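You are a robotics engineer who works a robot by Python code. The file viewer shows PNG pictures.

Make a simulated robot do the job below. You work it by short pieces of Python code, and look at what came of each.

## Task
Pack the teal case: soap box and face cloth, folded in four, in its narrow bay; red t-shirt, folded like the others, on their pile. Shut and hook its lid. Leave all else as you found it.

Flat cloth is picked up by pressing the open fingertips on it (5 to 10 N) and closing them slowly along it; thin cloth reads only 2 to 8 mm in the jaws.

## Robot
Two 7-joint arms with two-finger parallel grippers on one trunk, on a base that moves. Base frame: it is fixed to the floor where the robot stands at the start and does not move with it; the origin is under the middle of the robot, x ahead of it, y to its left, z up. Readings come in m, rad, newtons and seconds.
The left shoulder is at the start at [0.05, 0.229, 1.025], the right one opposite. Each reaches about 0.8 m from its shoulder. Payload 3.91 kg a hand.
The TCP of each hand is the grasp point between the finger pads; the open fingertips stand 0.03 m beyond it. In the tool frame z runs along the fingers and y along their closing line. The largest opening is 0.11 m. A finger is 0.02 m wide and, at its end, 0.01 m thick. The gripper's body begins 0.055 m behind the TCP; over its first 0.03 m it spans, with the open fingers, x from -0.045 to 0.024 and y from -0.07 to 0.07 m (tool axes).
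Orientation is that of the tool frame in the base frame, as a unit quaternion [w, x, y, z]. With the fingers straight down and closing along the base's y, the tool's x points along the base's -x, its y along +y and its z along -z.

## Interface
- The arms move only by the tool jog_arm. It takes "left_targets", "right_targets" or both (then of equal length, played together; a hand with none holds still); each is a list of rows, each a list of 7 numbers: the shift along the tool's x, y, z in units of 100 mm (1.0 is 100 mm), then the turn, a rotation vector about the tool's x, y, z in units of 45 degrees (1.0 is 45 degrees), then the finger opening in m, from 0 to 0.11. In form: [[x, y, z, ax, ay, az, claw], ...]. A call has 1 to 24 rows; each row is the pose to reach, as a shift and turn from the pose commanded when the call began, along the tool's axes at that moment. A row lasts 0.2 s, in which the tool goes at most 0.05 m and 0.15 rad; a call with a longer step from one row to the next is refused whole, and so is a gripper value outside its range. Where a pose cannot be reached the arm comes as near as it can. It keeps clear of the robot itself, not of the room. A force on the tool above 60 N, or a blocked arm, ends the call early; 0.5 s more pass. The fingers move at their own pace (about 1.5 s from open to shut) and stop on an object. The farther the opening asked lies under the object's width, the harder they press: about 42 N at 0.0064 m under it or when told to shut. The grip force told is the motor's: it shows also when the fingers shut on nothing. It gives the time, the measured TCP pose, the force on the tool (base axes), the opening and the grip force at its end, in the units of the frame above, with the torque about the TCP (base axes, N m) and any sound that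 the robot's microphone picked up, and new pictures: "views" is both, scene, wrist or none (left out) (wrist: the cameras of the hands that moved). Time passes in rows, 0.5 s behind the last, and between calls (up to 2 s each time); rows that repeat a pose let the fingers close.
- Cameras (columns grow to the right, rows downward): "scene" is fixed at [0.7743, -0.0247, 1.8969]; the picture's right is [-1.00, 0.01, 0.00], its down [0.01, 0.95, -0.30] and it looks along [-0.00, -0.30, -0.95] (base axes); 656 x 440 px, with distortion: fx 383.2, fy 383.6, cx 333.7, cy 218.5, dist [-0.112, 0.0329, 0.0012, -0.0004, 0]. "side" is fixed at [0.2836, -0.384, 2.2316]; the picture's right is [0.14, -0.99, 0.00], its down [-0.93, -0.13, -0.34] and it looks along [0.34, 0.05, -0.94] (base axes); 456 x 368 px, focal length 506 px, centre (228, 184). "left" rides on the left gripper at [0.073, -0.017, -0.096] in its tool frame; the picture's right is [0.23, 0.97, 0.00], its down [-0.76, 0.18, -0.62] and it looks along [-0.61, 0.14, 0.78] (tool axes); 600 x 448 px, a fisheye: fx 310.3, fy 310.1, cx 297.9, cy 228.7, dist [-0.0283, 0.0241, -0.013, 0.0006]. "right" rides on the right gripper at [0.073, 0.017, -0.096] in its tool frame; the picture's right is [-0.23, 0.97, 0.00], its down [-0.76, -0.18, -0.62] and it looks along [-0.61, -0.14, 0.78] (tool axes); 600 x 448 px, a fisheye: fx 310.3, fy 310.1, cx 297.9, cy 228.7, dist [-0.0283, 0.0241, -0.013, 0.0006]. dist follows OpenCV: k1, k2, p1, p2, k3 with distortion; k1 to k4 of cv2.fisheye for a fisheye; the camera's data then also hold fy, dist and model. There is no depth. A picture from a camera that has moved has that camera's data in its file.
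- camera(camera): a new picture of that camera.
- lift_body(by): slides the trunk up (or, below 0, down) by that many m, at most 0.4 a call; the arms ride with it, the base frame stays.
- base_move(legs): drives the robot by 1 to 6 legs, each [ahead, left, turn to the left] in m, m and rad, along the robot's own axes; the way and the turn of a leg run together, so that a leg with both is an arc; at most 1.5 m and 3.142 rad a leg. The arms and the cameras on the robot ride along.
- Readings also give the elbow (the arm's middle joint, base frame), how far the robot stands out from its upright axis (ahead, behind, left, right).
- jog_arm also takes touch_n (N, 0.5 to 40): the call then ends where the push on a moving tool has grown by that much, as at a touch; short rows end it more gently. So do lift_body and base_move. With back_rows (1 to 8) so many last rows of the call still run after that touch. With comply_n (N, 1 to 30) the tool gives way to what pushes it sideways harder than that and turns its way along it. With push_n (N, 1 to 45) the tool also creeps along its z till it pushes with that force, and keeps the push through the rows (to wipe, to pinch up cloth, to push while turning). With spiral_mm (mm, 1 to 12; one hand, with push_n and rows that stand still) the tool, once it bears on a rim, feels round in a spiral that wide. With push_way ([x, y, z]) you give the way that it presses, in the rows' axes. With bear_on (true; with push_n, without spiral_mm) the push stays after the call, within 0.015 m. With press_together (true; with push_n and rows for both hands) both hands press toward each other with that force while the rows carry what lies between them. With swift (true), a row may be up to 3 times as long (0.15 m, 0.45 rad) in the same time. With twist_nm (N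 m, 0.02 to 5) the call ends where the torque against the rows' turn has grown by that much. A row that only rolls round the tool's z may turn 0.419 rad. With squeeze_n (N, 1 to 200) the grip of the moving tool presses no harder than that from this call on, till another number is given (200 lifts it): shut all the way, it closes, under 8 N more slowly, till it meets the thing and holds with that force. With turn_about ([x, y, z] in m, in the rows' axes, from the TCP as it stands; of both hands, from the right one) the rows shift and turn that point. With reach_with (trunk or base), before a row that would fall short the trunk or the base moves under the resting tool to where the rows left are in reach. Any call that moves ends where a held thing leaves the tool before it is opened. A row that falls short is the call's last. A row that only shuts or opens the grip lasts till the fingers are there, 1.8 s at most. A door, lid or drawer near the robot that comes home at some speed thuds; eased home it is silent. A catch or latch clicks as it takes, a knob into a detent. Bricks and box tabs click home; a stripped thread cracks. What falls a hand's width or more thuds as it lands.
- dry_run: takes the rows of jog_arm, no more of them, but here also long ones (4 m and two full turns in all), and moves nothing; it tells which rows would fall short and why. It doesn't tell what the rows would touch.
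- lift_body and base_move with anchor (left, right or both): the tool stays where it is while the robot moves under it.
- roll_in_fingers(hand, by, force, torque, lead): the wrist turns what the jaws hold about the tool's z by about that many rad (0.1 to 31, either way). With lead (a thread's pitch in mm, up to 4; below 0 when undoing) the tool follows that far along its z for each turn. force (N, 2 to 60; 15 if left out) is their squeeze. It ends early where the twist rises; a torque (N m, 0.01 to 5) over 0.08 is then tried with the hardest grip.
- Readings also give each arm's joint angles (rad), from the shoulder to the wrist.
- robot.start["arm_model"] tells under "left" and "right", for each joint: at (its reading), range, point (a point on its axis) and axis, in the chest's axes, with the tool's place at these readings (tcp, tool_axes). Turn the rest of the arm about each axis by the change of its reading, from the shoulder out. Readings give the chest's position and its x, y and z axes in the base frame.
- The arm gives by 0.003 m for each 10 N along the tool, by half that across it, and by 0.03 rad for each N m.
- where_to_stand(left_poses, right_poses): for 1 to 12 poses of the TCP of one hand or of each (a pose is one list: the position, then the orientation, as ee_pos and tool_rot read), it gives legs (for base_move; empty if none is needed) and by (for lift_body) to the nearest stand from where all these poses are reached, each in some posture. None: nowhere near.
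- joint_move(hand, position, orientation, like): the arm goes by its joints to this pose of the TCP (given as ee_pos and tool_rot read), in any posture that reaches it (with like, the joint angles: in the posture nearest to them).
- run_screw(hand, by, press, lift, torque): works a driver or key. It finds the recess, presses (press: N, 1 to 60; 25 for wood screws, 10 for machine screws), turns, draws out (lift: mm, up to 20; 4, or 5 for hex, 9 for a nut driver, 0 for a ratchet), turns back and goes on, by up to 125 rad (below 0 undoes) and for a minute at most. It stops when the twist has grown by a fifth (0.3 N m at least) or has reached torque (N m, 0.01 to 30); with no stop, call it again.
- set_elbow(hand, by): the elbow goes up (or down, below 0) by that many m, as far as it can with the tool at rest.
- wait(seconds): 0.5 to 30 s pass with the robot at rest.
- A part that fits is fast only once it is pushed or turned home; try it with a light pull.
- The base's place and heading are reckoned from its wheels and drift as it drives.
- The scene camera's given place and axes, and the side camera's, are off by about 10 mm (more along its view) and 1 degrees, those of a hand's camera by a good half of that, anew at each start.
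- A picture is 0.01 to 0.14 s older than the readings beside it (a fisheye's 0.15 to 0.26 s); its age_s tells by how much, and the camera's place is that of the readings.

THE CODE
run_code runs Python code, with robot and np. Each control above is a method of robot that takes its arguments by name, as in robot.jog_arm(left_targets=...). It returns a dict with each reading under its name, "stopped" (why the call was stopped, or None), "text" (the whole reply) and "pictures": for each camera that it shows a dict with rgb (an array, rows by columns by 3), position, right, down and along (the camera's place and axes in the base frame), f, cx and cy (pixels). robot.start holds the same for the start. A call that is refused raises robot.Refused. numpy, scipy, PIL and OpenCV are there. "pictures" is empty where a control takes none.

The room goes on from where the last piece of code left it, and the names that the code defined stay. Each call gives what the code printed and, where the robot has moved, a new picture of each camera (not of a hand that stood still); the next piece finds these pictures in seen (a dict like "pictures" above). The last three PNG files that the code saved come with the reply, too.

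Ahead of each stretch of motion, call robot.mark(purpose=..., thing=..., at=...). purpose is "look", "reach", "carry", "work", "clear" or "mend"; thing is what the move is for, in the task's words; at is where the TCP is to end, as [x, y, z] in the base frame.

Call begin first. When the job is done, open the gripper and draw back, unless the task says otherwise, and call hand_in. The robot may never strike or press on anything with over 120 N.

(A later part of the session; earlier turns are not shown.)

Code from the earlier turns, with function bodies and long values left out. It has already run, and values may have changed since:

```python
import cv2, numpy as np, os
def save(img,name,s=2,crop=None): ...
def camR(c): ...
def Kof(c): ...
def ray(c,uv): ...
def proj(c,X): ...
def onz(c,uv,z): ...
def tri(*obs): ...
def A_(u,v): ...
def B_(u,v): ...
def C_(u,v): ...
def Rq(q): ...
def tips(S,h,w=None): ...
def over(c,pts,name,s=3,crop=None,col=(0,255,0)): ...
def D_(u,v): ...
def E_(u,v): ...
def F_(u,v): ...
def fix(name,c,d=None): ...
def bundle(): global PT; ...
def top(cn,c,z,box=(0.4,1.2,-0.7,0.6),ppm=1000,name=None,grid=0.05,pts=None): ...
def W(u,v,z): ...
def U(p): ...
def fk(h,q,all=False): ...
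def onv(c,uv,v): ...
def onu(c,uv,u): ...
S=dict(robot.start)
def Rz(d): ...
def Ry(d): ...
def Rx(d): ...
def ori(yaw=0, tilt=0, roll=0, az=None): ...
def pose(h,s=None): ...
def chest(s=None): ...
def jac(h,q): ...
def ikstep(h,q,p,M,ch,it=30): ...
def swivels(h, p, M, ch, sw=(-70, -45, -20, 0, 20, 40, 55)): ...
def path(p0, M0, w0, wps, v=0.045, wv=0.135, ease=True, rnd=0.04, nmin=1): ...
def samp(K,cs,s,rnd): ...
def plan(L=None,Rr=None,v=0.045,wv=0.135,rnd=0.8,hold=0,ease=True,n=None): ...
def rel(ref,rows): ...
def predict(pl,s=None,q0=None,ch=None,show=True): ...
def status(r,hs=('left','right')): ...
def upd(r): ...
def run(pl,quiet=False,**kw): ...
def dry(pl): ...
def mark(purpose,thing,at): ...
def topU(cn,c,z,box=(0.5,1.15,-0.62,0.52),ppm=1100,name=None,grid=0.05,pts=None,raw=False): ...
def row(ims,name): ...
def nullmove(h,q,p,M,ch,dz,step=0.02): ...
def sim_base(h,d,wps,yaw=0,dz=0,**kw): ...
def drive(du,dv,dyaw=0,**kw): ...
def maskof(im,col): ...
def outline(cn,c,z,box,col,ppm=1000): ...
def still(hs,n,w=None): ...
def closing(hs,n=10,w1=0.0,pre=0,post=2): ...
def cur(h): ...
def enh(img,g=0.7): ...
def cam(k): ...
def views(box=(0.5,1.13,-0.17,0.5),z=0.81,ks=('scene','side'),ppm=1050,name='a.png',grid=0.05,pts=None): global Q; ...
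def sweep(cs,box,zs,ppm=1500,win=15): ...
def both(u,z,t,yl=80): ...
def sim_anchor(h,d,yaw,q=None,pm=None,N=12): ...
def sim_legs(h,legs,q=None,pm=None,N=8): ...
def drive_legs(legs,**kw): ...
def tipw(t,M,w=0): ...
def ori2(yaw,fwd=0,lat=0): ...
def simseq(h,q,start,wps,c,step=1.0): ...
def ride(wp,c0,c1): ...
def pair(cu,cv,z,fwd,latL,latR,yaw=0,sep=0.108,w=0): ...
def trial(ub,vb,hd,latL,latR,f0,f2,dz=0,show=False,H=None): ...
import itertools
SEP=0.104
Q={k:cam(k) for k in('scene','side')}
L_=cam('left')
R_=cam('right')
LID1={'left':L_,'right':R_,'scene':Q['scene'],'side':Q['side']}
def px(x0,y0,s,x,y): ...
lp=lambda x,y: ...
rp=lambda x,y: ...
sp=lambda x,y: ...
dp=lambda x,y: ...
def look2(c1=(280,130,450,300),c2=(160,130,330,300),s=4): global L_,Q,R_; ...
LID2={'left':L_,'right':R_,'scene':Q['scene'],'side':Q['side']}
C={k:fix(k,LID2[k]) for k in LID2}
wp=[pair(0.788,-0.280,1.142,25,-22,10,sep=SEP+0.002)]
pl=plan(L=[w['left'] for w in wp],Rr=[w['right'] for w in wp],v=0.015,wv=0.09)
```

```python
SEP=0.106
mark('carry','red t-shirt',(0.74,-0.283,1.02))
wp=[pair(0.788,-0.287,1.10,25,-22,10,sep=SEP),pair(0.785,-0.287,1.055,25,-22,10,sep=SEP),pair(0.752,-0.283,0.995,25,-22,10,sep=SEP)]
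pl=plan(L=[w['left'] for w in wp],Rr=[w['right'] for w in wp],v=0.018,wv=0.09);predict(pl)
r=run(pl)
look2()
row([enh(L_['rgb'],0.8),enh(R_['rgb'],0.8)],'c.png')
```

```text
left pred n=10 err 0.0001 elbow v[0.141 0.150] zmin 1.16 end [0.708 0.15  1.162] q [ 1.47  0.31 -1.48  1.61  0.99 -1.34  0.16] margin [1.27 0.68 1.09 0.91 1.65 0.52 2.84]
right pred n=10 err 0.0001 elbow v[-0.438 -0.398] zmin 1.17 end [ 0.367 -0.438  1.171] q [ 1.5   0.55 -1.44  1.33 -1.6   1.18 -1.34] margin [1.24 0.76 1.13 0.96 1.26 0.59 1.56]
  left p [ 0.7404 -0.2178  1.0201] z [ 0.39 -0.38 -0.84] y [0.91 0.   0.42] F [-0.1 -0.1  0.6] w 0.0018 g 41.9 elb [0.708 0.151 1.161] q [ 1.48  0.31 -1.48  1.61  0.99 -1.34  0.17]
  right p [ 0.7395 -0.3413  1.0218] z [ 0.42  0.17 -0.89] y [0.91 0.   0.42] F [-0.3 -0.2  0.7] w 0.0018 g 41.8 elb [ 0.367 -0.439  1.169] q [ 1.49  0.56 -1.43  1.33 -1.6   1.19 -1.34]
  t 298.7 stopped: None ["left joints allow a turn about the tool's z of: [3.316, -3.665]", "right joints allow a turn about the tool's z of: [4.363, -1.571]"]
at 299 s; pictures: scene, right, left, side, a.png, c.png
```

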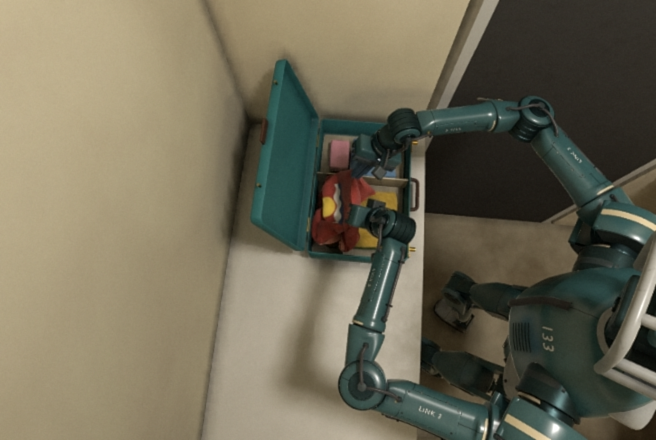

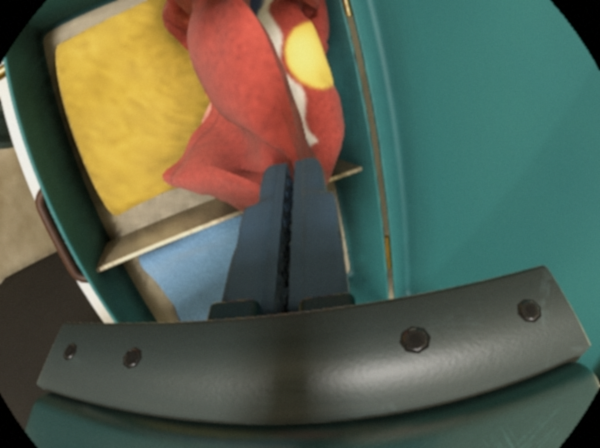

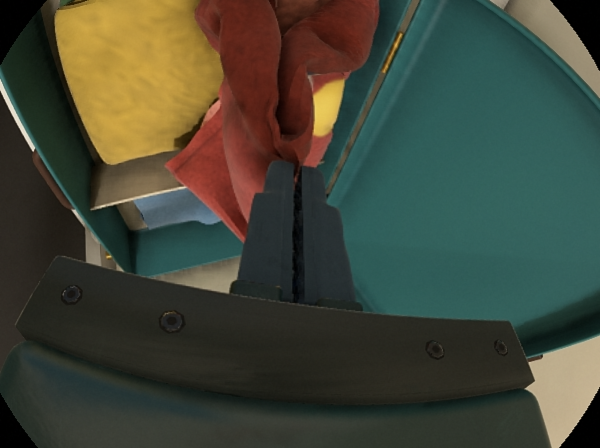

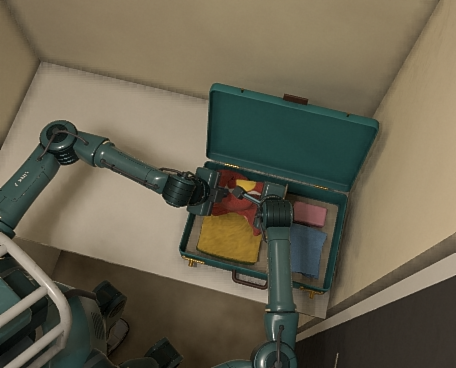

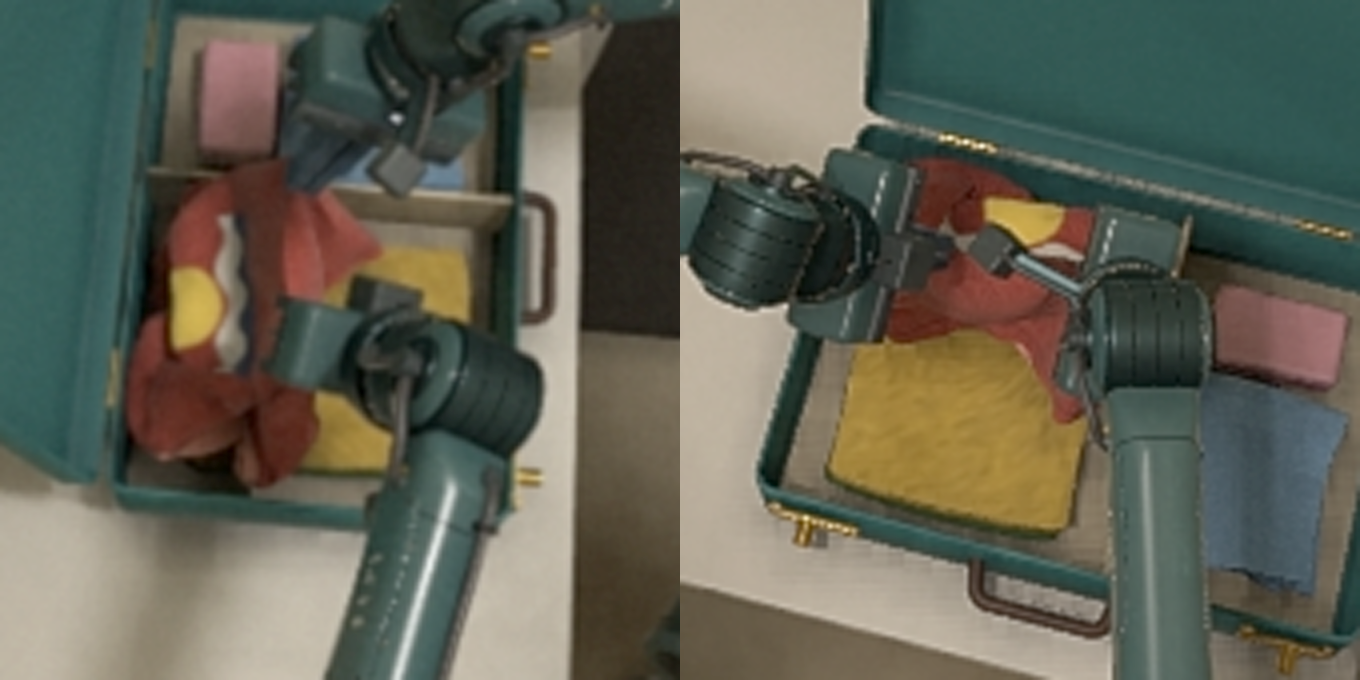

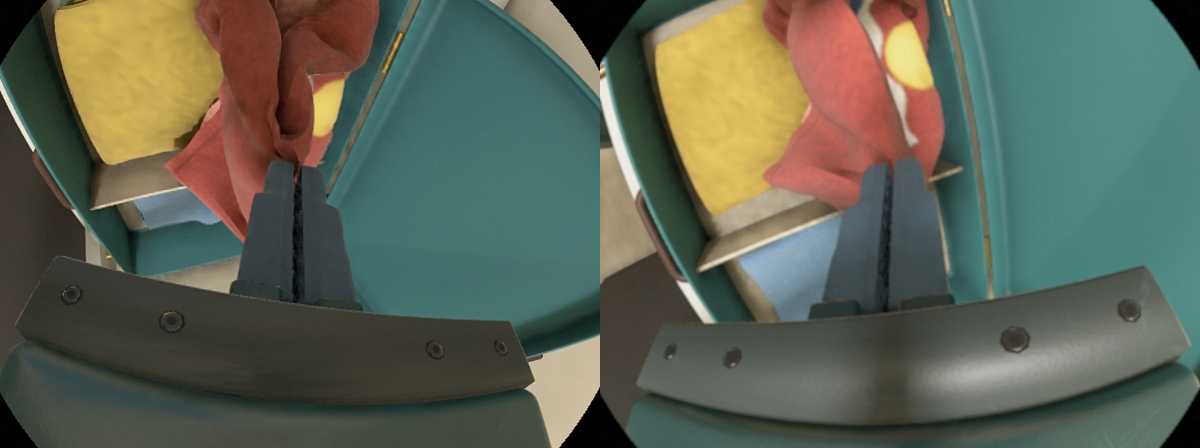

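```python
save(enh(Q['scene']['rgb'],0.65),'a.png',10,(300,160,390,260))
save(enh(Q['side']['rgb'],0.65),'b.png',10,(195,160,295,250))
row([cv2.resize(enh(L_['rgb'],0.6)[:260,140:400],None,fx=3,fy=3,interpolation=cv2.INTER_CUBIC),cv2.resize(enh(R_['rgb'],0.8)[:260,130:390],None,fx=3,fy=3,interpolation=cv2.INTER_CUBIC)],'c.png')
C={'left':fix('left',L_),'right':fix('right',R_),'scene':fix('scene',Q['scene']),'side':fix('side',Q['side'])}
def T3(*o):
    X,e=tri(*[(C[k],p) for k,p in o]);return U(X).round(3),np.round(e,3)
print('hemR',T3(('scene',(375.5,192)),('right',(164,178)),('left',(166,165))))
print('sun',T3(('scene',(328.5,207)),('right',(307,55)),('side',(246,185))))
```

```text
hemR (array([ 0.691, -0.339,  0.878]), array([0.002, 0.002, 0.004]))
sun (array([ 0.82 , -0.28 ,  0.889]), array([0.   , 0.003, 0.003]))
at 299 s; pictures: a.png, b.png, c.png
```

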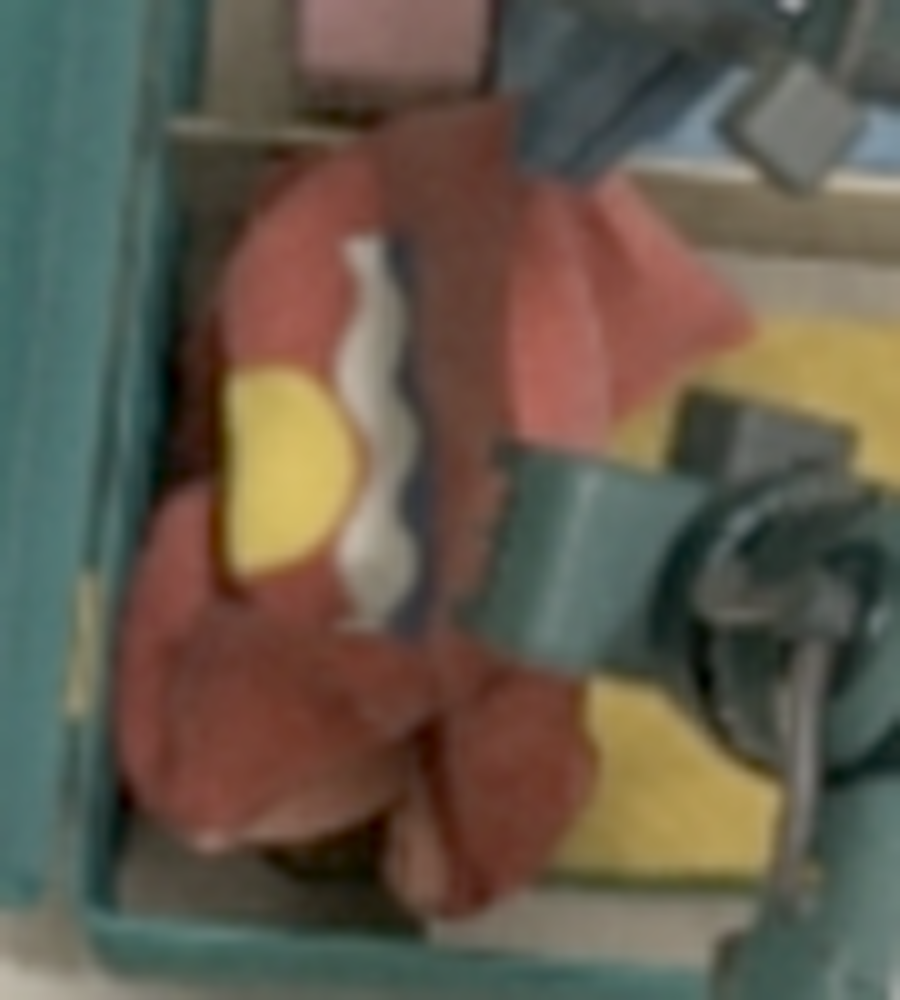

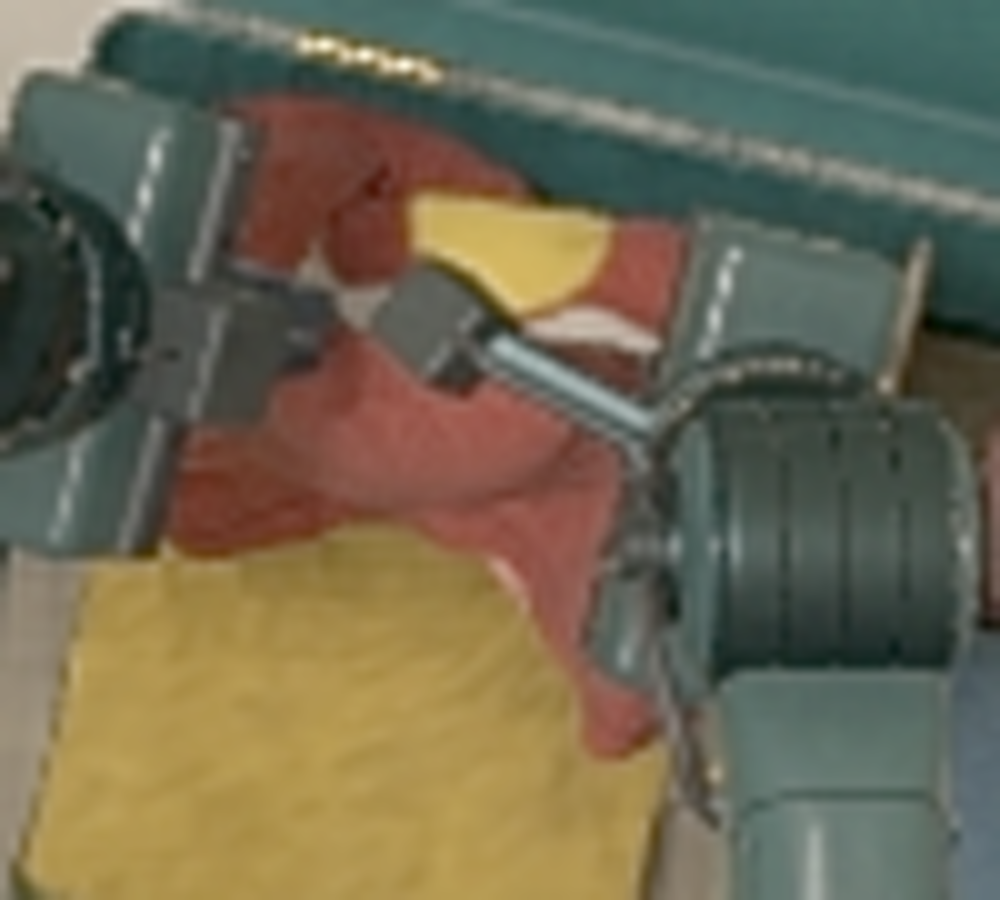

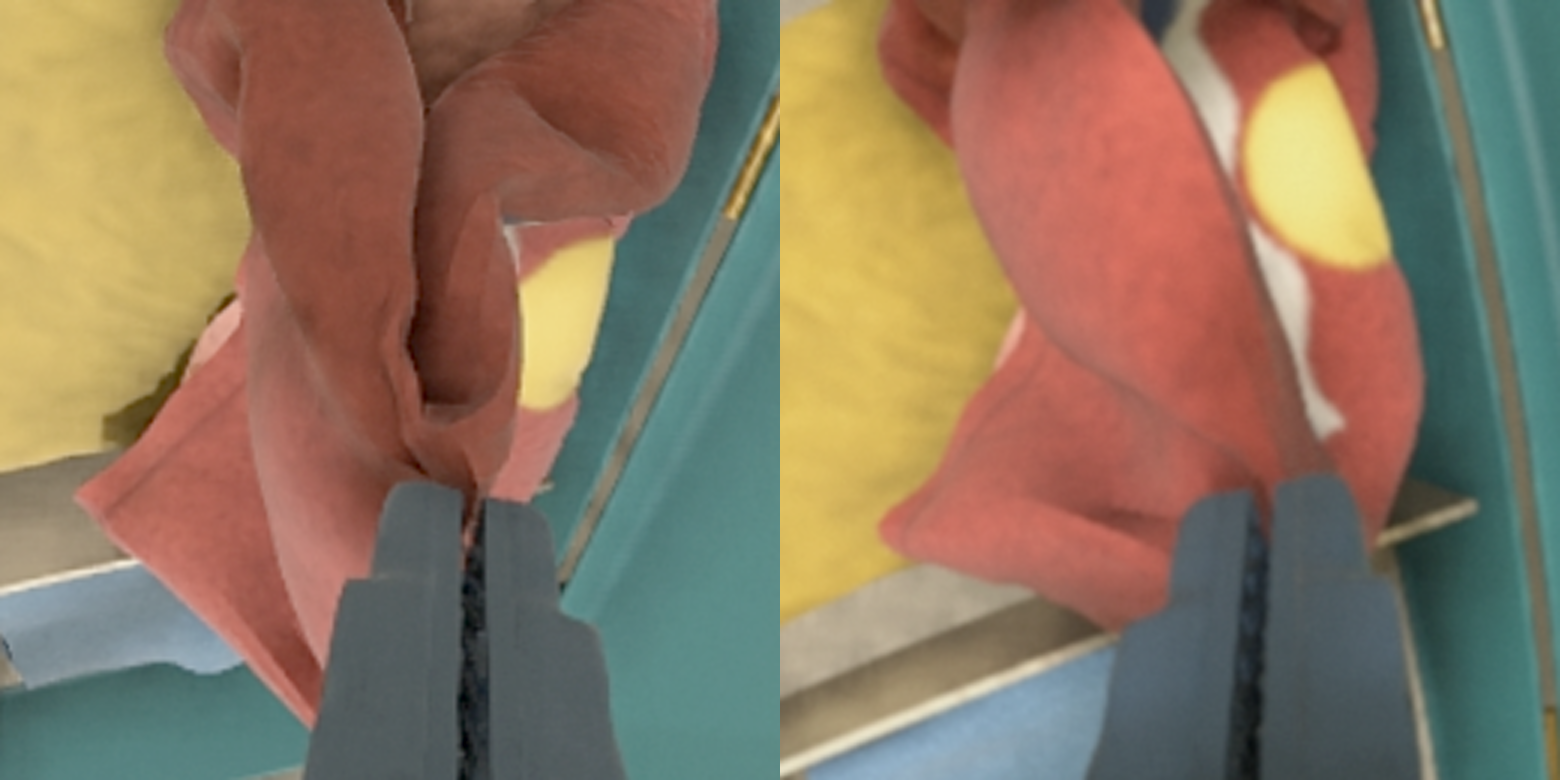

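```python
def P(u,v,z,f,sep=None): return pair(u,v,z,f,-22,10,sep=sep or SEP)
up=[P(0.775,-0.285,1.06,25),P(0.80,-0.285,1.135,28),P(0.885,-0.283,1.148,35)]
dn=[P(0.888,-0.283,1.105,35),P(0.815,-0.283,1.07,30),P(0.80,-0.281,1.0,27),P(0.775,-0.278,0.95,25),P(0.69,-0.276,0.93,22),P(0.63,-0.275,0.885,16),P(0.628,-0.275,0.855,14)]
pl=plan(L=[w['left'] for w in up+dn],Rr=[w['right'] for w in up+dn],v=0.02,wv=0.09);predict(pl)
pl=plan(L=[w['left'] for w in up],Rr=[w['right'] for w in up],v=0.025,wv=0.09);predict(pl)
```

```text
left pred n=35 err 0.0002 elbow v[0.136 0.157] zmin 1.08 end [0.686 0.141 1.077] q [ 1.2   0.25 -1.6   1.74  0.81 -1.27  0.45] margin [1.25 0.65 0.96 0.73 1.69 0.56 2.55]
right pred n=35 err 0.0005 elbow v[-0.470 -0.279] zmin 1.12 end [ 0.298 -0.467  1.123] q [ 1.29  0.78 -1.57  1.66 -1.72  1.1  -1.2 ] margin [1.21 0.31 0.99 0.1  1.15 0.64 1.1 ]
left pred n=11 err 0.0000 elbow v[0.135 0.149] zmin 1.17 end [0.701 0.135 1.236] q [ 1.72  0.25 -1.38  1.15  1.11 -1.33 -0.29] margin [1.25 0.65 1.1  0.92 1.69 0.56 2.71]
right pred n=11 err 0.0024 elbow v[-0.436 -0.284] zmin 1.17 end [ 0.479 -0.284  1.256] q [ 1.79 -0.11 -1.28  0.09 -1.47  1.27 -1.92] margin [1.18 0.29 1.14 0.06 1.27 0.64 1.09]
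at 299 s; pictures: none, as the robot has not moved
```

```python
up=[P(0.775,-0.285,1.06,27),P(0.80,-0.285,1.135,34),P(0.885,-0.283,1.148,47)]
dn=[P(0.888,-0.283,1.105,47),P(0.815,-0.283,1.07,36),P(0.80,-0.281,1.0,30),P(0.775,-0.278,0.95,27),P(0.69,-0.276,0.93,22),P(0.63,-0.275,0.885,16),P(0.628,-0.275,0.855,14)]
pl=plan(L=[w['left'] for w in up+dn],Rr=[w['right'] for w in up+dn],v=0.02,wv=0.09);predict(pl)
pl=plan(L=[w['left'] for w in up],Rr=[w['right'] for w in up],v=0.025,wv=0.09);q=predict(pl)
if q['right'][3]>0.4:
    mark('mend','red t-shirt',(0.864,-0.283,1.168))
    r=run(pl)
    look2()
    row([enh(L_['rgb'],0.8),enh(R_['rgb'],0.8)],'c.png')
```

```text
left pred n=34 err 0.0002 elbow v[0.139 0.157] zmin 1.08 end [0.686 0.14  1.077] q [ 1.2   0.25 -1.6   1.74  0.81 -1.27  0.45] margin [1.25 0.65 0.96 0.73 1.78 0.57 2.55]
right pred n=34 err 0.0001 elbow v[-0.470 -0.376] zmin 1.12 end [ 0.298 -0.467  1.122] q [ 1.29  0.78 -1.57  1.66 -1.72  1.1  -1.2 ] margin [1.29 0.66 1.   0.8  1.14 0.74 1.4 ]
left pred n=11 err 0.0002 elbow v[0.143 0.149] zmin 1.17 end [0.705 0.147 1.233] q [ 1.72  0.29 -1.47  1.33  0.91 -1.28 -0.16] margin [1.25 0.68 1.1  0.91 1.78 0.57 2.84]
right pred n=11 err 0.0002 elbow v[-0.437 -0.374] zmin 1.17 end [ 0.436 -0.374  1.218] q [ 1.65  0.25 -1.29  0.81 -1.58  1.02 -1.6 ] margin [1.29 0.65 1.14 0.77 1.27 0.74 1.4 ]
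  left p [ 0.8652 -0.2177  1.1668] z [ 0.68 -0.37 -0.63] y [0.68 0.   0.73] F [0.2 0.3 0.5] w 0.0018 g 42.6 elb [0.706 0.147 1.234] q [ 1.71  0.3  -1.46  1.33  0.9  -1.28 -0.15]
  right p [ 0.8644 -0.3396  1.1686] z [ 0.72  0.17 -0.67] y [0.68 0.   0.73] F [-0.3 -0.5  0.6] w 0.0018 g 42.2 elb [ 0.437 -0.373  1.219] q [ 1.65  0.24 -1.28  0.81 -1.59  1.02 -1.6 ]
  t 302.4 stopped: None ["left joints allow a turn about the tool's z of: [2.967, -4.014]", "right joints allow a turn about the tool's z of: [4.538, -1.396]"]
at 303 s; pictures: scene, right, left, side, a.png, c.png
```

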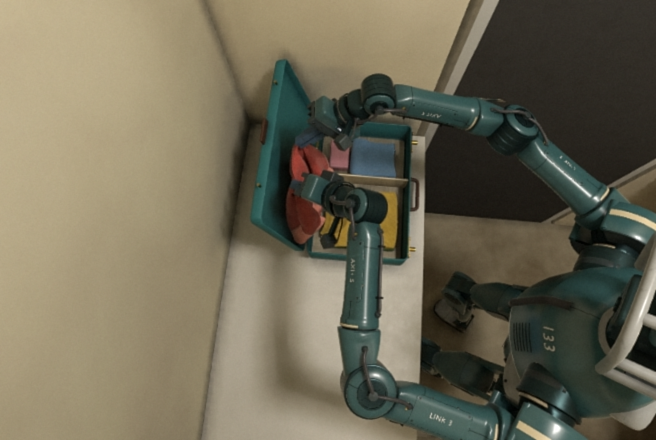

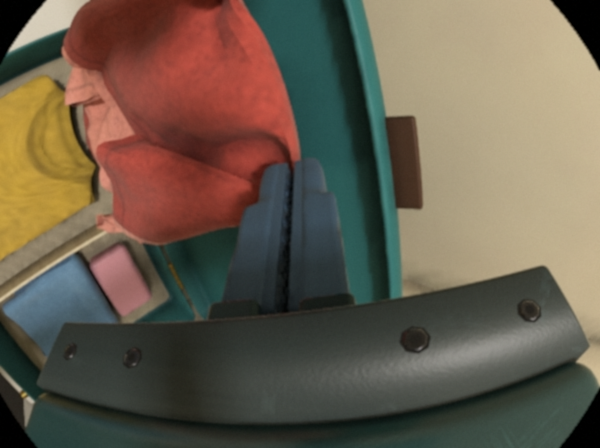

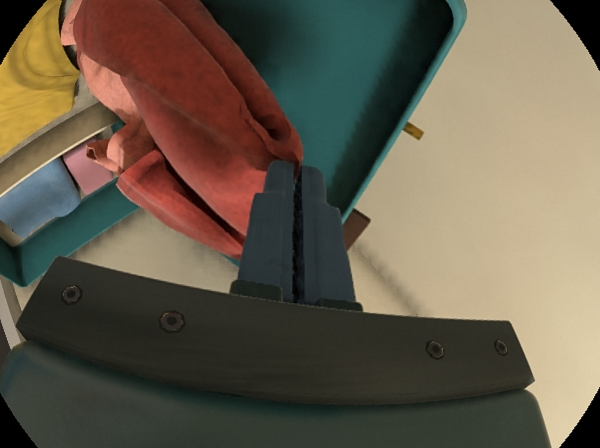

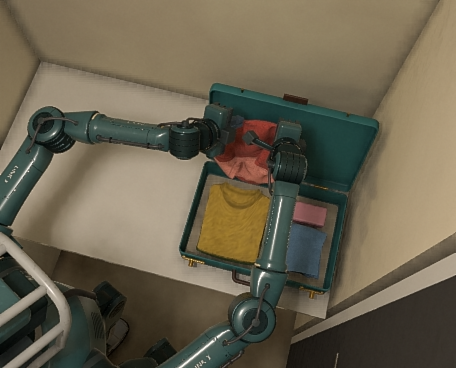

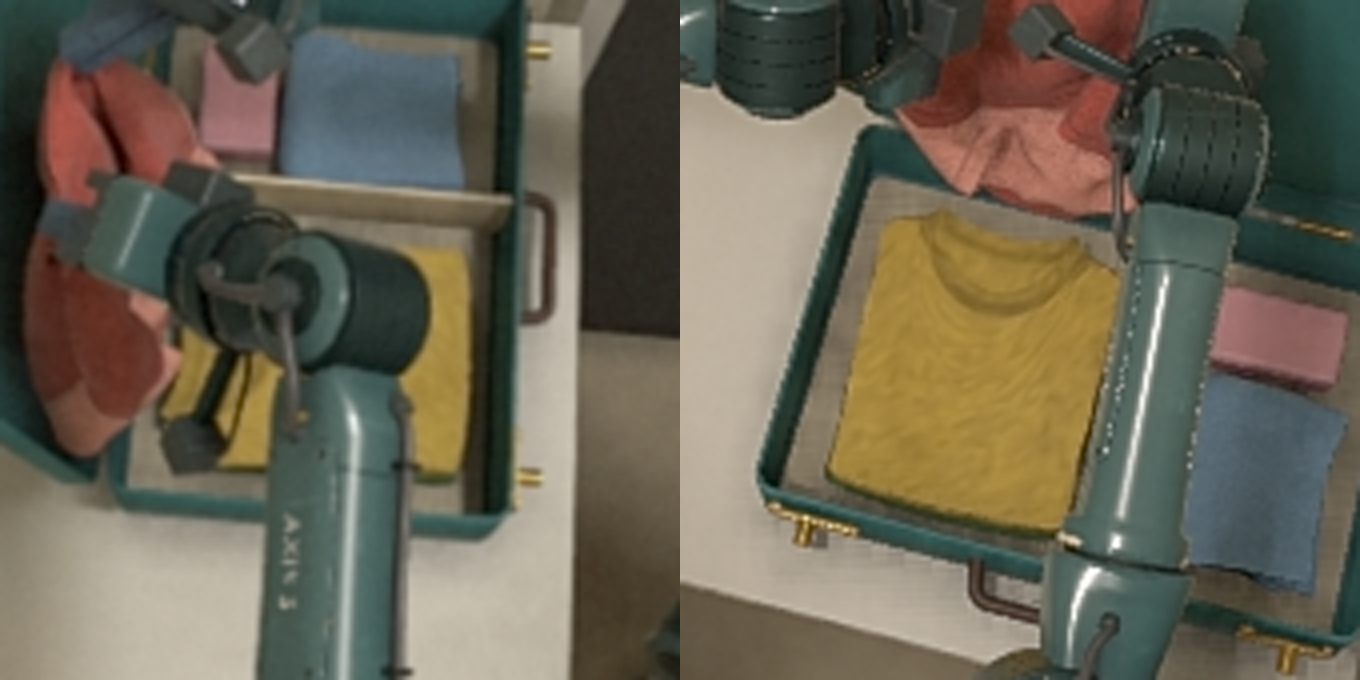

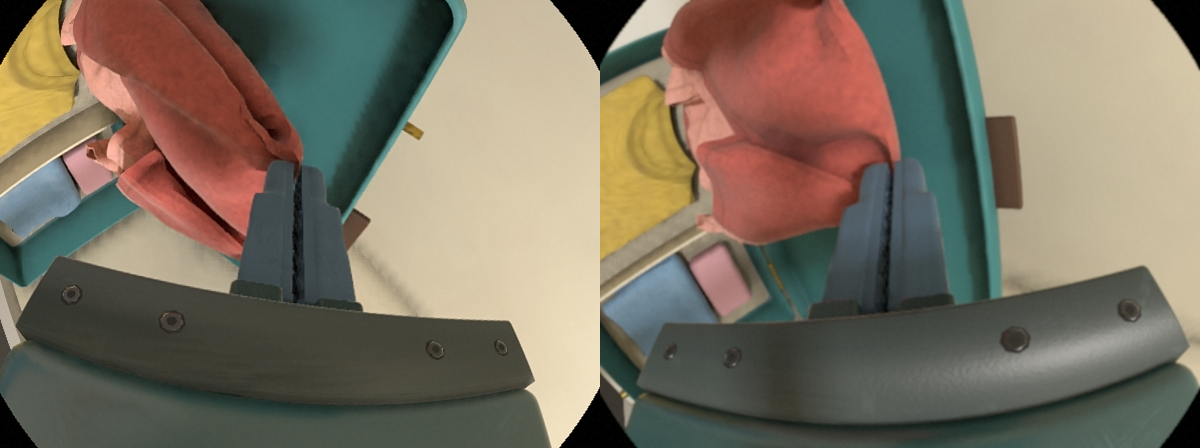

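```python
LID3={'left':L_,'right':R_,'scene':Q['scene'],'side':Q['side']}
C={k:fix(k,LID3[k]) for k in LID3}
save(enh(Q['scene']['rgb'],0.65),'a.png',10,(275,160,355,260))
save(enh(Q['side']['rgb'],0.65),'b.png',10,(200,125,300,200))
row([cv2.resize(enh(L_['rgb'],0.6)[:230,20:220],None,fx=4,fy=4,interpolation=cv2.INTER_CUBIC),cv2.resize(enh(R_['rgb'],0.8)[20:250,20:220],None,fx=4,fy=4,interpolation=cv2.INTER_CUBIC)],'c.png')
for z in(0.86,0.88,0.90,0.92):
    print(z,U(onz(C['side'],(242.5,178.7),z)).round(3),U(onz(C['side'],(260,183.7),z)).round(3))
```

```text
0.86 [[ 0.848 -0.267  0.86 ]] [[ 0.846 -0.32   0.86 ]]
0.88 [[ 0.841 -0.268  0.88 ]] [[ 0.838 -0.32   0.88 ]]
0.9 [[ 0.833 -0.269  0.9  ]] [[ 0.831 -0.321  0.9  ]]
0.92 [[ 0.825 -0.27   0.92 ]] [[ 0.823 -0.321  0.92 ]]
at 303 s; pictures: a.png, b.png, c.png
```

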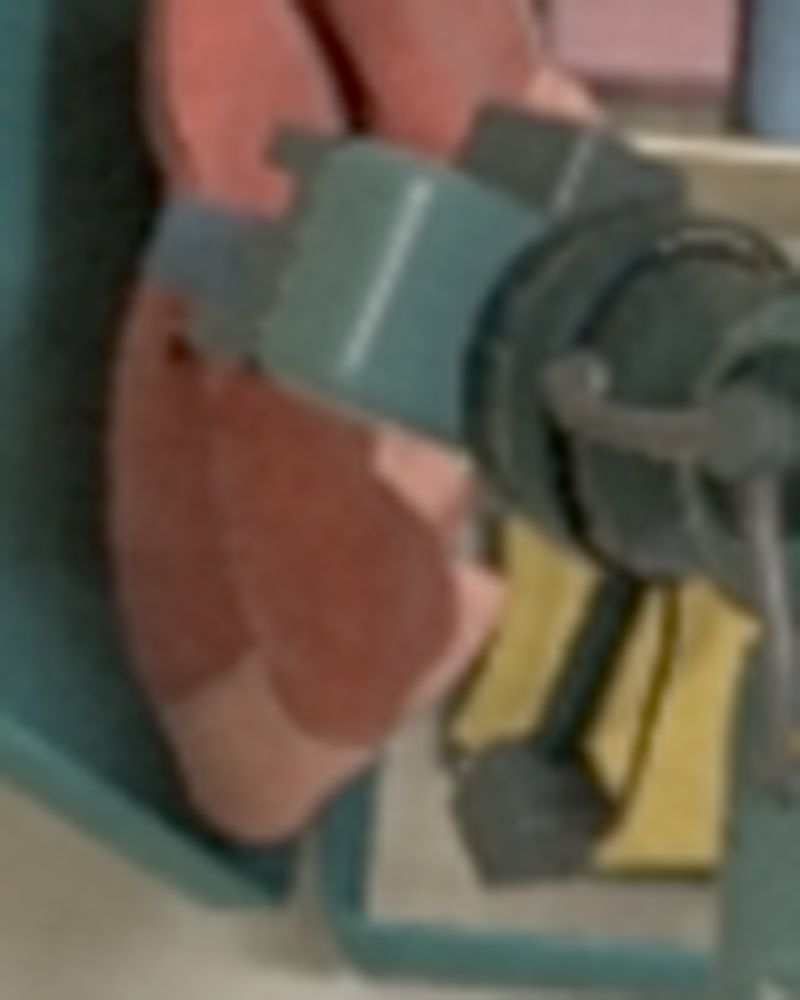

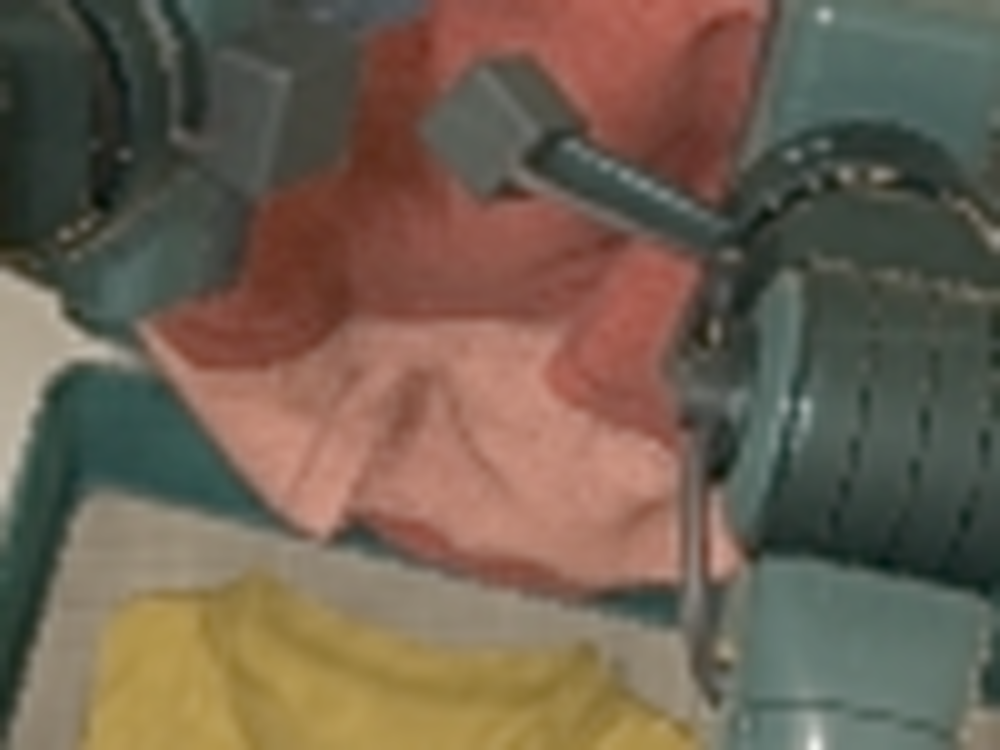

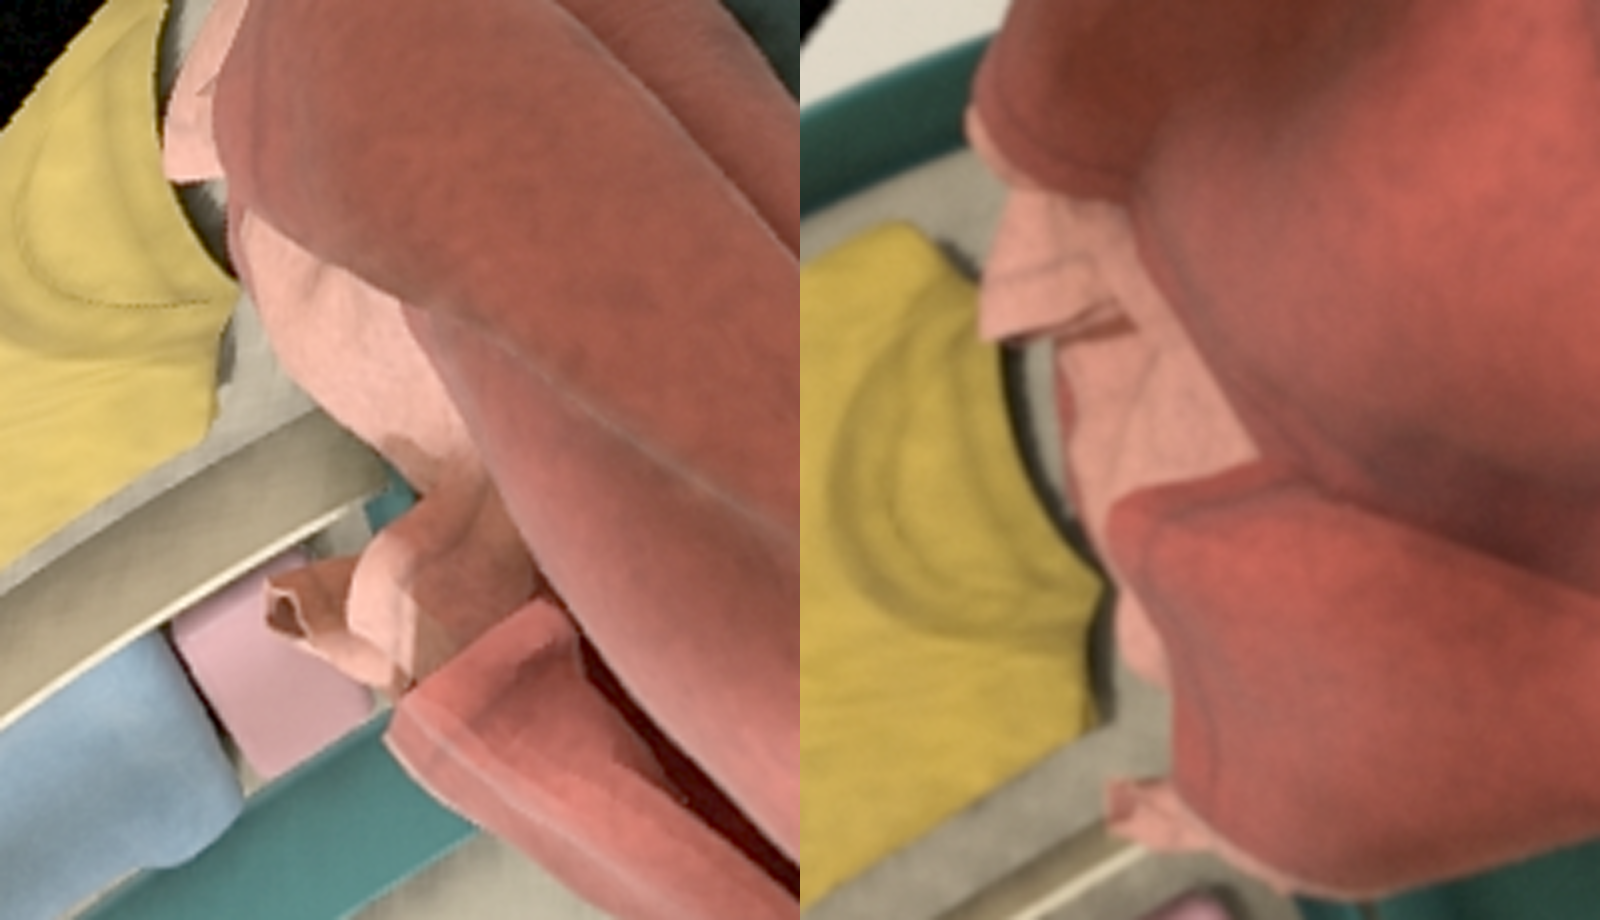

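```python
print('cuffL',T3(('side',(232,178.6)),('right',(66,104.5)),('left',(61.5,44.5)),('scene',(324.5,218.5))))
print('cuffR',T3(('right',(97.5,219)),('left',(87,146))))
print('cuffR2',T3(('right',(97.5,219)),('left',(87,146)),('scene',(334,171))))
print('collar mid',T3(('side',(246,181)),('right',(85,120)),('left',(77,62))))
print('hemR',T3(('right',(97.5,147)),('side',(254.5,162))))
print('hem mid',T3(('right',(113,100)),('side',(245,156.5))))
print('left lobe',T3(('right',(62,50)),('side',(213.5,157))))
for k,p in(('right',(85,120)),('left',(77,62))):
    for z in(0.86,0.88,0.9,0.92):print(k,z,U(onz(C[k],p,z)).round(3))
```

```text
cuffL (array([ 0.827, -0.241,  0.899]), array([0.001, 0.001, 0.001, 0.002]))
cuffR (array([ 0.817, -0.365,  0.91 ]), array([0.003, 0.003]))
cuffR2 (array([ 0.816, -0.372,  0.908]), array([0.006, 0.006, 0.01 ]))
collar mid (array([ 0.839, -0.272,  0.883]), array([0.008, 0.009, 0.002]))
hemR (array([ 0.829, -0.296,  1.047]), array([0.001, 0.001]))
hem mid (array([ 0.855, -0.267,  1.007]), array([0., 0.]))
left lobe (array([ 0.835, -0.195,  0.981]), array([0.013, 0.013]))
right 0.86 [[ 0.845 -0.261  0.86 ]]
right 0.88 [[ 0.843 -0.263  0.88 ]]
right 0.9 [[ 0.841 -0.264  0.9  ]]
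right 0.92 [[ 0.839 -0.266  0.92 ]]
left 0.86 [[ 0.842 -0.285  0.86 ]]
left 0.88 [[ 0.84  -0.275  0.88 ]]
left 0.9 [[ 0.839 -0.265  0.9  ]]
left 0.92 [[ 0.837 -0.256  0.92 ]]
at 303 s; pictures: none, as the robot has not moved
```

```python
c0=chest()
def trial2(ub,vb,hd,vc,la,lr,u0=0.97,u1=0.62):
    c1=(np.array([ub,vb,c0[0][2]]),Rz(hd));res={}
    a=[pair(0.80,-0.27,1.165,33,-22,10,sep=SEP),pair(0.72,-0.16,1.165,28,-22,10,yaw=-15,sep=SEP)]
    b=[pair(u0-0.06,vc,1.13,38,la,lr,sep=SEP),pair(u0,vc,1.075,45,la,lr,sep=SEP),pair(u0-0.11,vc,1.04,38,la,lr,sep=SEP),pair(u0-0.2,vc,0.95,35,la,lr,sep=SEP),pair(u0-0.29,vc,0.85,35,la,lr,sep=SEP),pair(u1,vc,0.825,35,la,lr,sep=SEP),pair(u1,vc,0.87,20,la,lr,sep=SEP),pair(u1+0.05,vc,0.81,0,la,lr,sep=SEP)]
    for h in('left','right'):
        q=np.array(S[h+'_joint angles'])
        q,E1,e1,m1=simseq(h,q,cur(h),[w[h] for w in a],c0)
        st=ride(a[-1][h],c0,c1)
        q,E3,e3,m3=simseq(h,q,st,[w[h] for w in b],c1)
        res[h]=(round(max(e1,e3),4),E3[:,1].min().round(3),E3[:,1].max().round(3),m3.min().round(2),int(m3.argmin()),st[0].round(2))
    return res
for ub,vb,hd,vc in itertools.product((0.26,0.30),(-0.10,-0.14),(5,12),(0.04,0.08)):
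    rs=trial2(ub,vb,hd,vc,-12,20);print(ub,vb,hd,vc,'L',[float(x) for x in rs['left'][:5]],rs['left'][5],'R',[float(x) for x in rs['right'][:5]],rs['right'][5])
```

```text
0.26 -0.1 5 0.04 L [0.0001, 0.296, 0.408, 0.18, 3.0] [0.73 0.04 1.19] R [0.0001, -0.4, -0.335, 0.03, 4.0] [ 0.76 -0.08  1.19]
0.26 -0.1 5 0.08 L [0.0, 0.314, 0.425, 0.19, 3.0] [0.73 0.04 1.19] R [0.0001, -0.393, -0.296, 0.1, 4.0] [ 0.76 -0.08  1.19]
0.26 -0.1 12 0.04 L [0.0, 0.272, 0.401, 0.27, 3.0] [0.71 0.09 1.19] R [0.0027, -0.387, -0.35, 0.02, 4.0] [ 0.76 -0.02  1.19]
0.26 -0.1 12 0.08 L [0.0, 0.29, 0.418, 0.28, 3.0] [0.71 0.09 1.19] R [0.0001, -0.361, -0.312, 0.06, 4.0] [ 0.76 -0.02  1.19]
0.26 -0.14 5 0.04 L [0.0, 0.274, 0.385, 0.19, 3.0] [ 0.73 -0.    1.19] R [0.0001, -0.433, -0.336, 0.1, 4.0] [ 0.76 -0.12  1.19]
0.26 -0.14 5 0.08 L [0.0, 0.29, 0.395, 0.23, 3.0] [ 0.73 -0.    1.19] R [0.0001, -0.429, -0.289, 0.16, 4.0] [ 0.76 -0.12  1.19]
0.26 -0.14 12 0.04 L [0.0, 0.25, 0.378, 0.28, 3.0] [0.71 0.05 1.19] R [0.0001, -0.401, -0.352, 0.06, 4.0] [ 0.76 -0.06  1.19]
0.26 -0.14 12 0.08 L [0.0, 0.265, 0.39, 0.31, 3.0] [0.71 0.05 1.19] R [0.0001, -0.392, -0.311, 0.12, 4.0] [ 0.76 -0.06  1.19]
0.3 -0.1 5 0.04 L [0.0001, 0.323, 0.415, 0.06, 3.0] [0.77 0.04 1.19] R [0.0015, -0.399, -0.345, 0.02, 4.0] [ 0.8  -0.08  1.19]
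0.3 -0.1 5 0.08 L [0.0001, 0.342, 0.431, 0.08, 3.0] [0.77 0.04 1.19] R [0.0001, -0.392, -0.306, 0.06, 4.0] [ 0.8  -0.08  1.19]
0.3 -0.1 12 0.04 L [0.0, 0.305, 0.41, 0.15, 3.0] [0.75 0.09 1.19] R [0.0026, -0.389, -0.317, 0.02, 4.0] [ 0.8  -0.02  1.19]
0.3 -0.1 12 0.08 L [0.0, 0.324, 0.426, 0.16, 3.0] [0.75 0.09 1.19] R [0.0001, -0.363, -0.292, 0.03, 4.0] [ 0.8  -0.02  1.19]
0.3 -0.14 5 0.04 L [0.0001, 0.302, 0.391, 0.08, 3.0] [ 0.77 -0.    1.19] R [0.0001, -0.432, -0.346, 0.06, 4.0] [ 0.8  -0.12  1.19]
0.3 -0.14 5 0.08 L [0.0001, 0.309, 0.4, 0.12, 3.0] [ 0.77 -0.    1.19] R [0.0001, -0.427, -0.305, 0.14, 4.0] [ 0.8  -0.12  1.19]
0.3 -0.14 12 0.04 L [0.0, 0.284, 0.386, 0.16, 3.0] [0.75 0.05 1.19] R [0.0001, -0.403, -0.332, 0.03, 4.0] [ 0.8  -0.06  1.19]
0.3 -0.14 12 0.08 L [0.0, 0.3, 0.396, 0.19, 3.0] [0.75 0.05 1.19] R [0.0001, -0.391, -0.291, 0.11, 4.0] [ 0.8  -0.06  1.19]
at 303 s; pictures: none, as the robot has not moved
```

```python
c0=chest();VC=0.07;la,lr=-12,18
def PS(u,z,f,v=None,w=0): return pair(u,VC if v is None else v,z,f,la,lr,sep=SEP,w=w)
a=[pair(0.80,-0.27,1.165,33,-22,10,sep=SEP),pair(0.72,-0.15,1.165,28,-20,12,yaw=-17,sep=SEP)]
for (ub,vb,hd) in((0.32,-0.13,5),(0.32,-0.14,8),(0.33,-0.12,2)):
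  c1=(np.array([ub,vb,c0[0][2]]),Rz(hd));c2=(c1[0]+[-0.10,0,0],c1[1])
  b=[PS(0.96,1.12,38),PS(1.02,1.06,42),PS(0.89,1.02,36),PS(0.83,0.97,33),PS(0.76,0.92,30)]
  d=[PS(0.62,0.87,28),PS(0.585,0.828,28),PS(0.58,0.87,20),PS(0.64,0.81,0)]
  for h in('left','right'):
    q=np.array(S[h+'_joint angles'])
    q,E1,e1,m1=simseq(h,q,cur(h),[w[h] for w in a],c0)
    st=ride(a[-1][h],c0,c1)
    q,E3,e3,m3=simseq(h,q,st,[w[h] for w in b],c1)
    q,E4,e4,m4=simseq(h,q,ride(b[-1][h],c1,c2),[w[h] for w in d],c2)
    print(ub,vb,hd,h,'err',round(max(e1,e3,e4),4),'elb',E1[:,1].min().round(2),E1[:,1].max().round(2),E3[:,1].min().round(3),E3[:,1].max().round(3),E4[:,1].min().round(3),E4[:,1].max().round(3),m3.round(2),m4.round(2),st[0].round(2))
```

```text
0.32 -0.13 5 left err 0.0 elb 0.15 0.27 0.297 0.391 0.351 0.398 [1.3  1.05 1.16 0.35 1.48 0.53 1.89] [1.84 1.31 1.05 0.24 1.44 0.82 2.13] [0.78 0.01 1.19]
0.32 -0.13 5 right err 0.0001 elb -0.42 -0.39 -0.42 -0.299 -0.345 -0.33 [1.16 0.38 0.83 0.72 0.53 0.64 2.48] [1.58 0.47 0.71 0.66 0.35 0.74 2.56] [ 0.82 -0.1   1.19]
0.32 -0.14 8 left err 0.0 elb 0.15 0.27 0.281 0.381 0.34 0.389 [1.3  0.97 1.16 0.4  1.48 0.54 1.83] [1.83 1.26 1.06 0.29 1.43 0.8  2.07] [0.78 0.03 1.19]
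0.32 -0.14 8 right err 0.0001 elb -0.42 -0.39 -0.413 -0.306 -0.345 -0.327 [1.16 0.43 0.83 0.71 0.53 0.64 2.51] [1.58 0.49 0.71 0.65 0.34 0.72 2.53] [ 0.82 -0.09  1.19]
0.33 -0.12 2 left err 0.0001 elb 0.15 0.27 0.317 0.403 0.366 0.409 [1.3  1.15 1.15 0.26 1.48 0.53 1.98] [1.86 1.24 1.03 0.17 1.47 0.85 2.2 ] [0.8  0.   1.19]
0.33 -0.12 2 right err 0.0001 elb -0.42 -0.39 -0.426 -0.298 -0.345 -0.331 [1.16 0.34 0.82 0.71 0.53 0.64 2.47] [1.58 0.44 0.69 0.64 0.34 0.74 2.56] [ 0.83 -0.12  1.19]
at 303 s; pictures: none, as the robot has not moved
```

```python
mark('mend','red t-shirt',(1.0,0.07,1.095))
pl=plan(L=[w['left'] for w in a],Rr=[w['right'] for w in a],v=0.04,wv=0.12)
r=run(pl,quiet=True)
r=drive(0.064,-0.179,35.8)
b=[PS(0.94,1.14,36),PS(1.02,1.075,42)]
pl=plan(L=[w['left'] for w in b],Rr=[w['right'] for w in b],v=0.035,wv=0.1);predict(pl)
if not r['stopped']: r=run(pl)
look2((200,270,380,440),(50,60,220,230))
row([enh(L_['rgb'],0.8),enh(R_['rgb'],0.8)],'c.png')
```

```text
base [ 0.318 -0.133  1.19 ] head 7.7 None
left pred n=10 err 0.0000 elbow v[0.268 0.321] zmin 1.18 end [0.598 0.268 1.176] q [ 1.5   0.5  -1.26  1.07  1.3  -1.03 -1.23] margin [1.28 0.9  1.31 0.6  1.46 0.48 1.77]
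right pred n=10 err 0.0001 elbow v[-0.424 -0.292] zmin 1.21 end [ 0.702 -0.292  1.214] q [ 1.65  0.   -1.57  0.87 -1.98  0.97 -0.56] margin [1.12 0.4  0.99 0.83 0.89 0.61 2.45]
  left p [1.0009 0.1297 1.0962] z [ 0.66 -0.21 -0.72] y [0.74 0.   0.67] F [-0.2 -0.   0.8] w 0.0018 g 42.2 elb [0.599 0.268 1.173] q [ 1.48  0.5  -1.24  1.08  1.28 -1.03 -1.23]
  right p [1.0016 0.0086 1.0954] z [ 0.63  0.31 -0.71] y [0.74 0.   0.67] F [-0.1 -0.4  0.5] w 0.0018 g 42.3 elb [ 0.703 -0.292  1.214] q [ 1.64  0.   -1.57  0.87 -1.98  0.96 -0.56]
  t 311.1 stopped: None ["left joints allow a turn about the tool's z of: [1.745, -4.363]", "right joints allow a turn about the tool's z of: [3.84, -2.443]"]
at 312 s; pictures: scene, right, left, side, a.png, c.png
```

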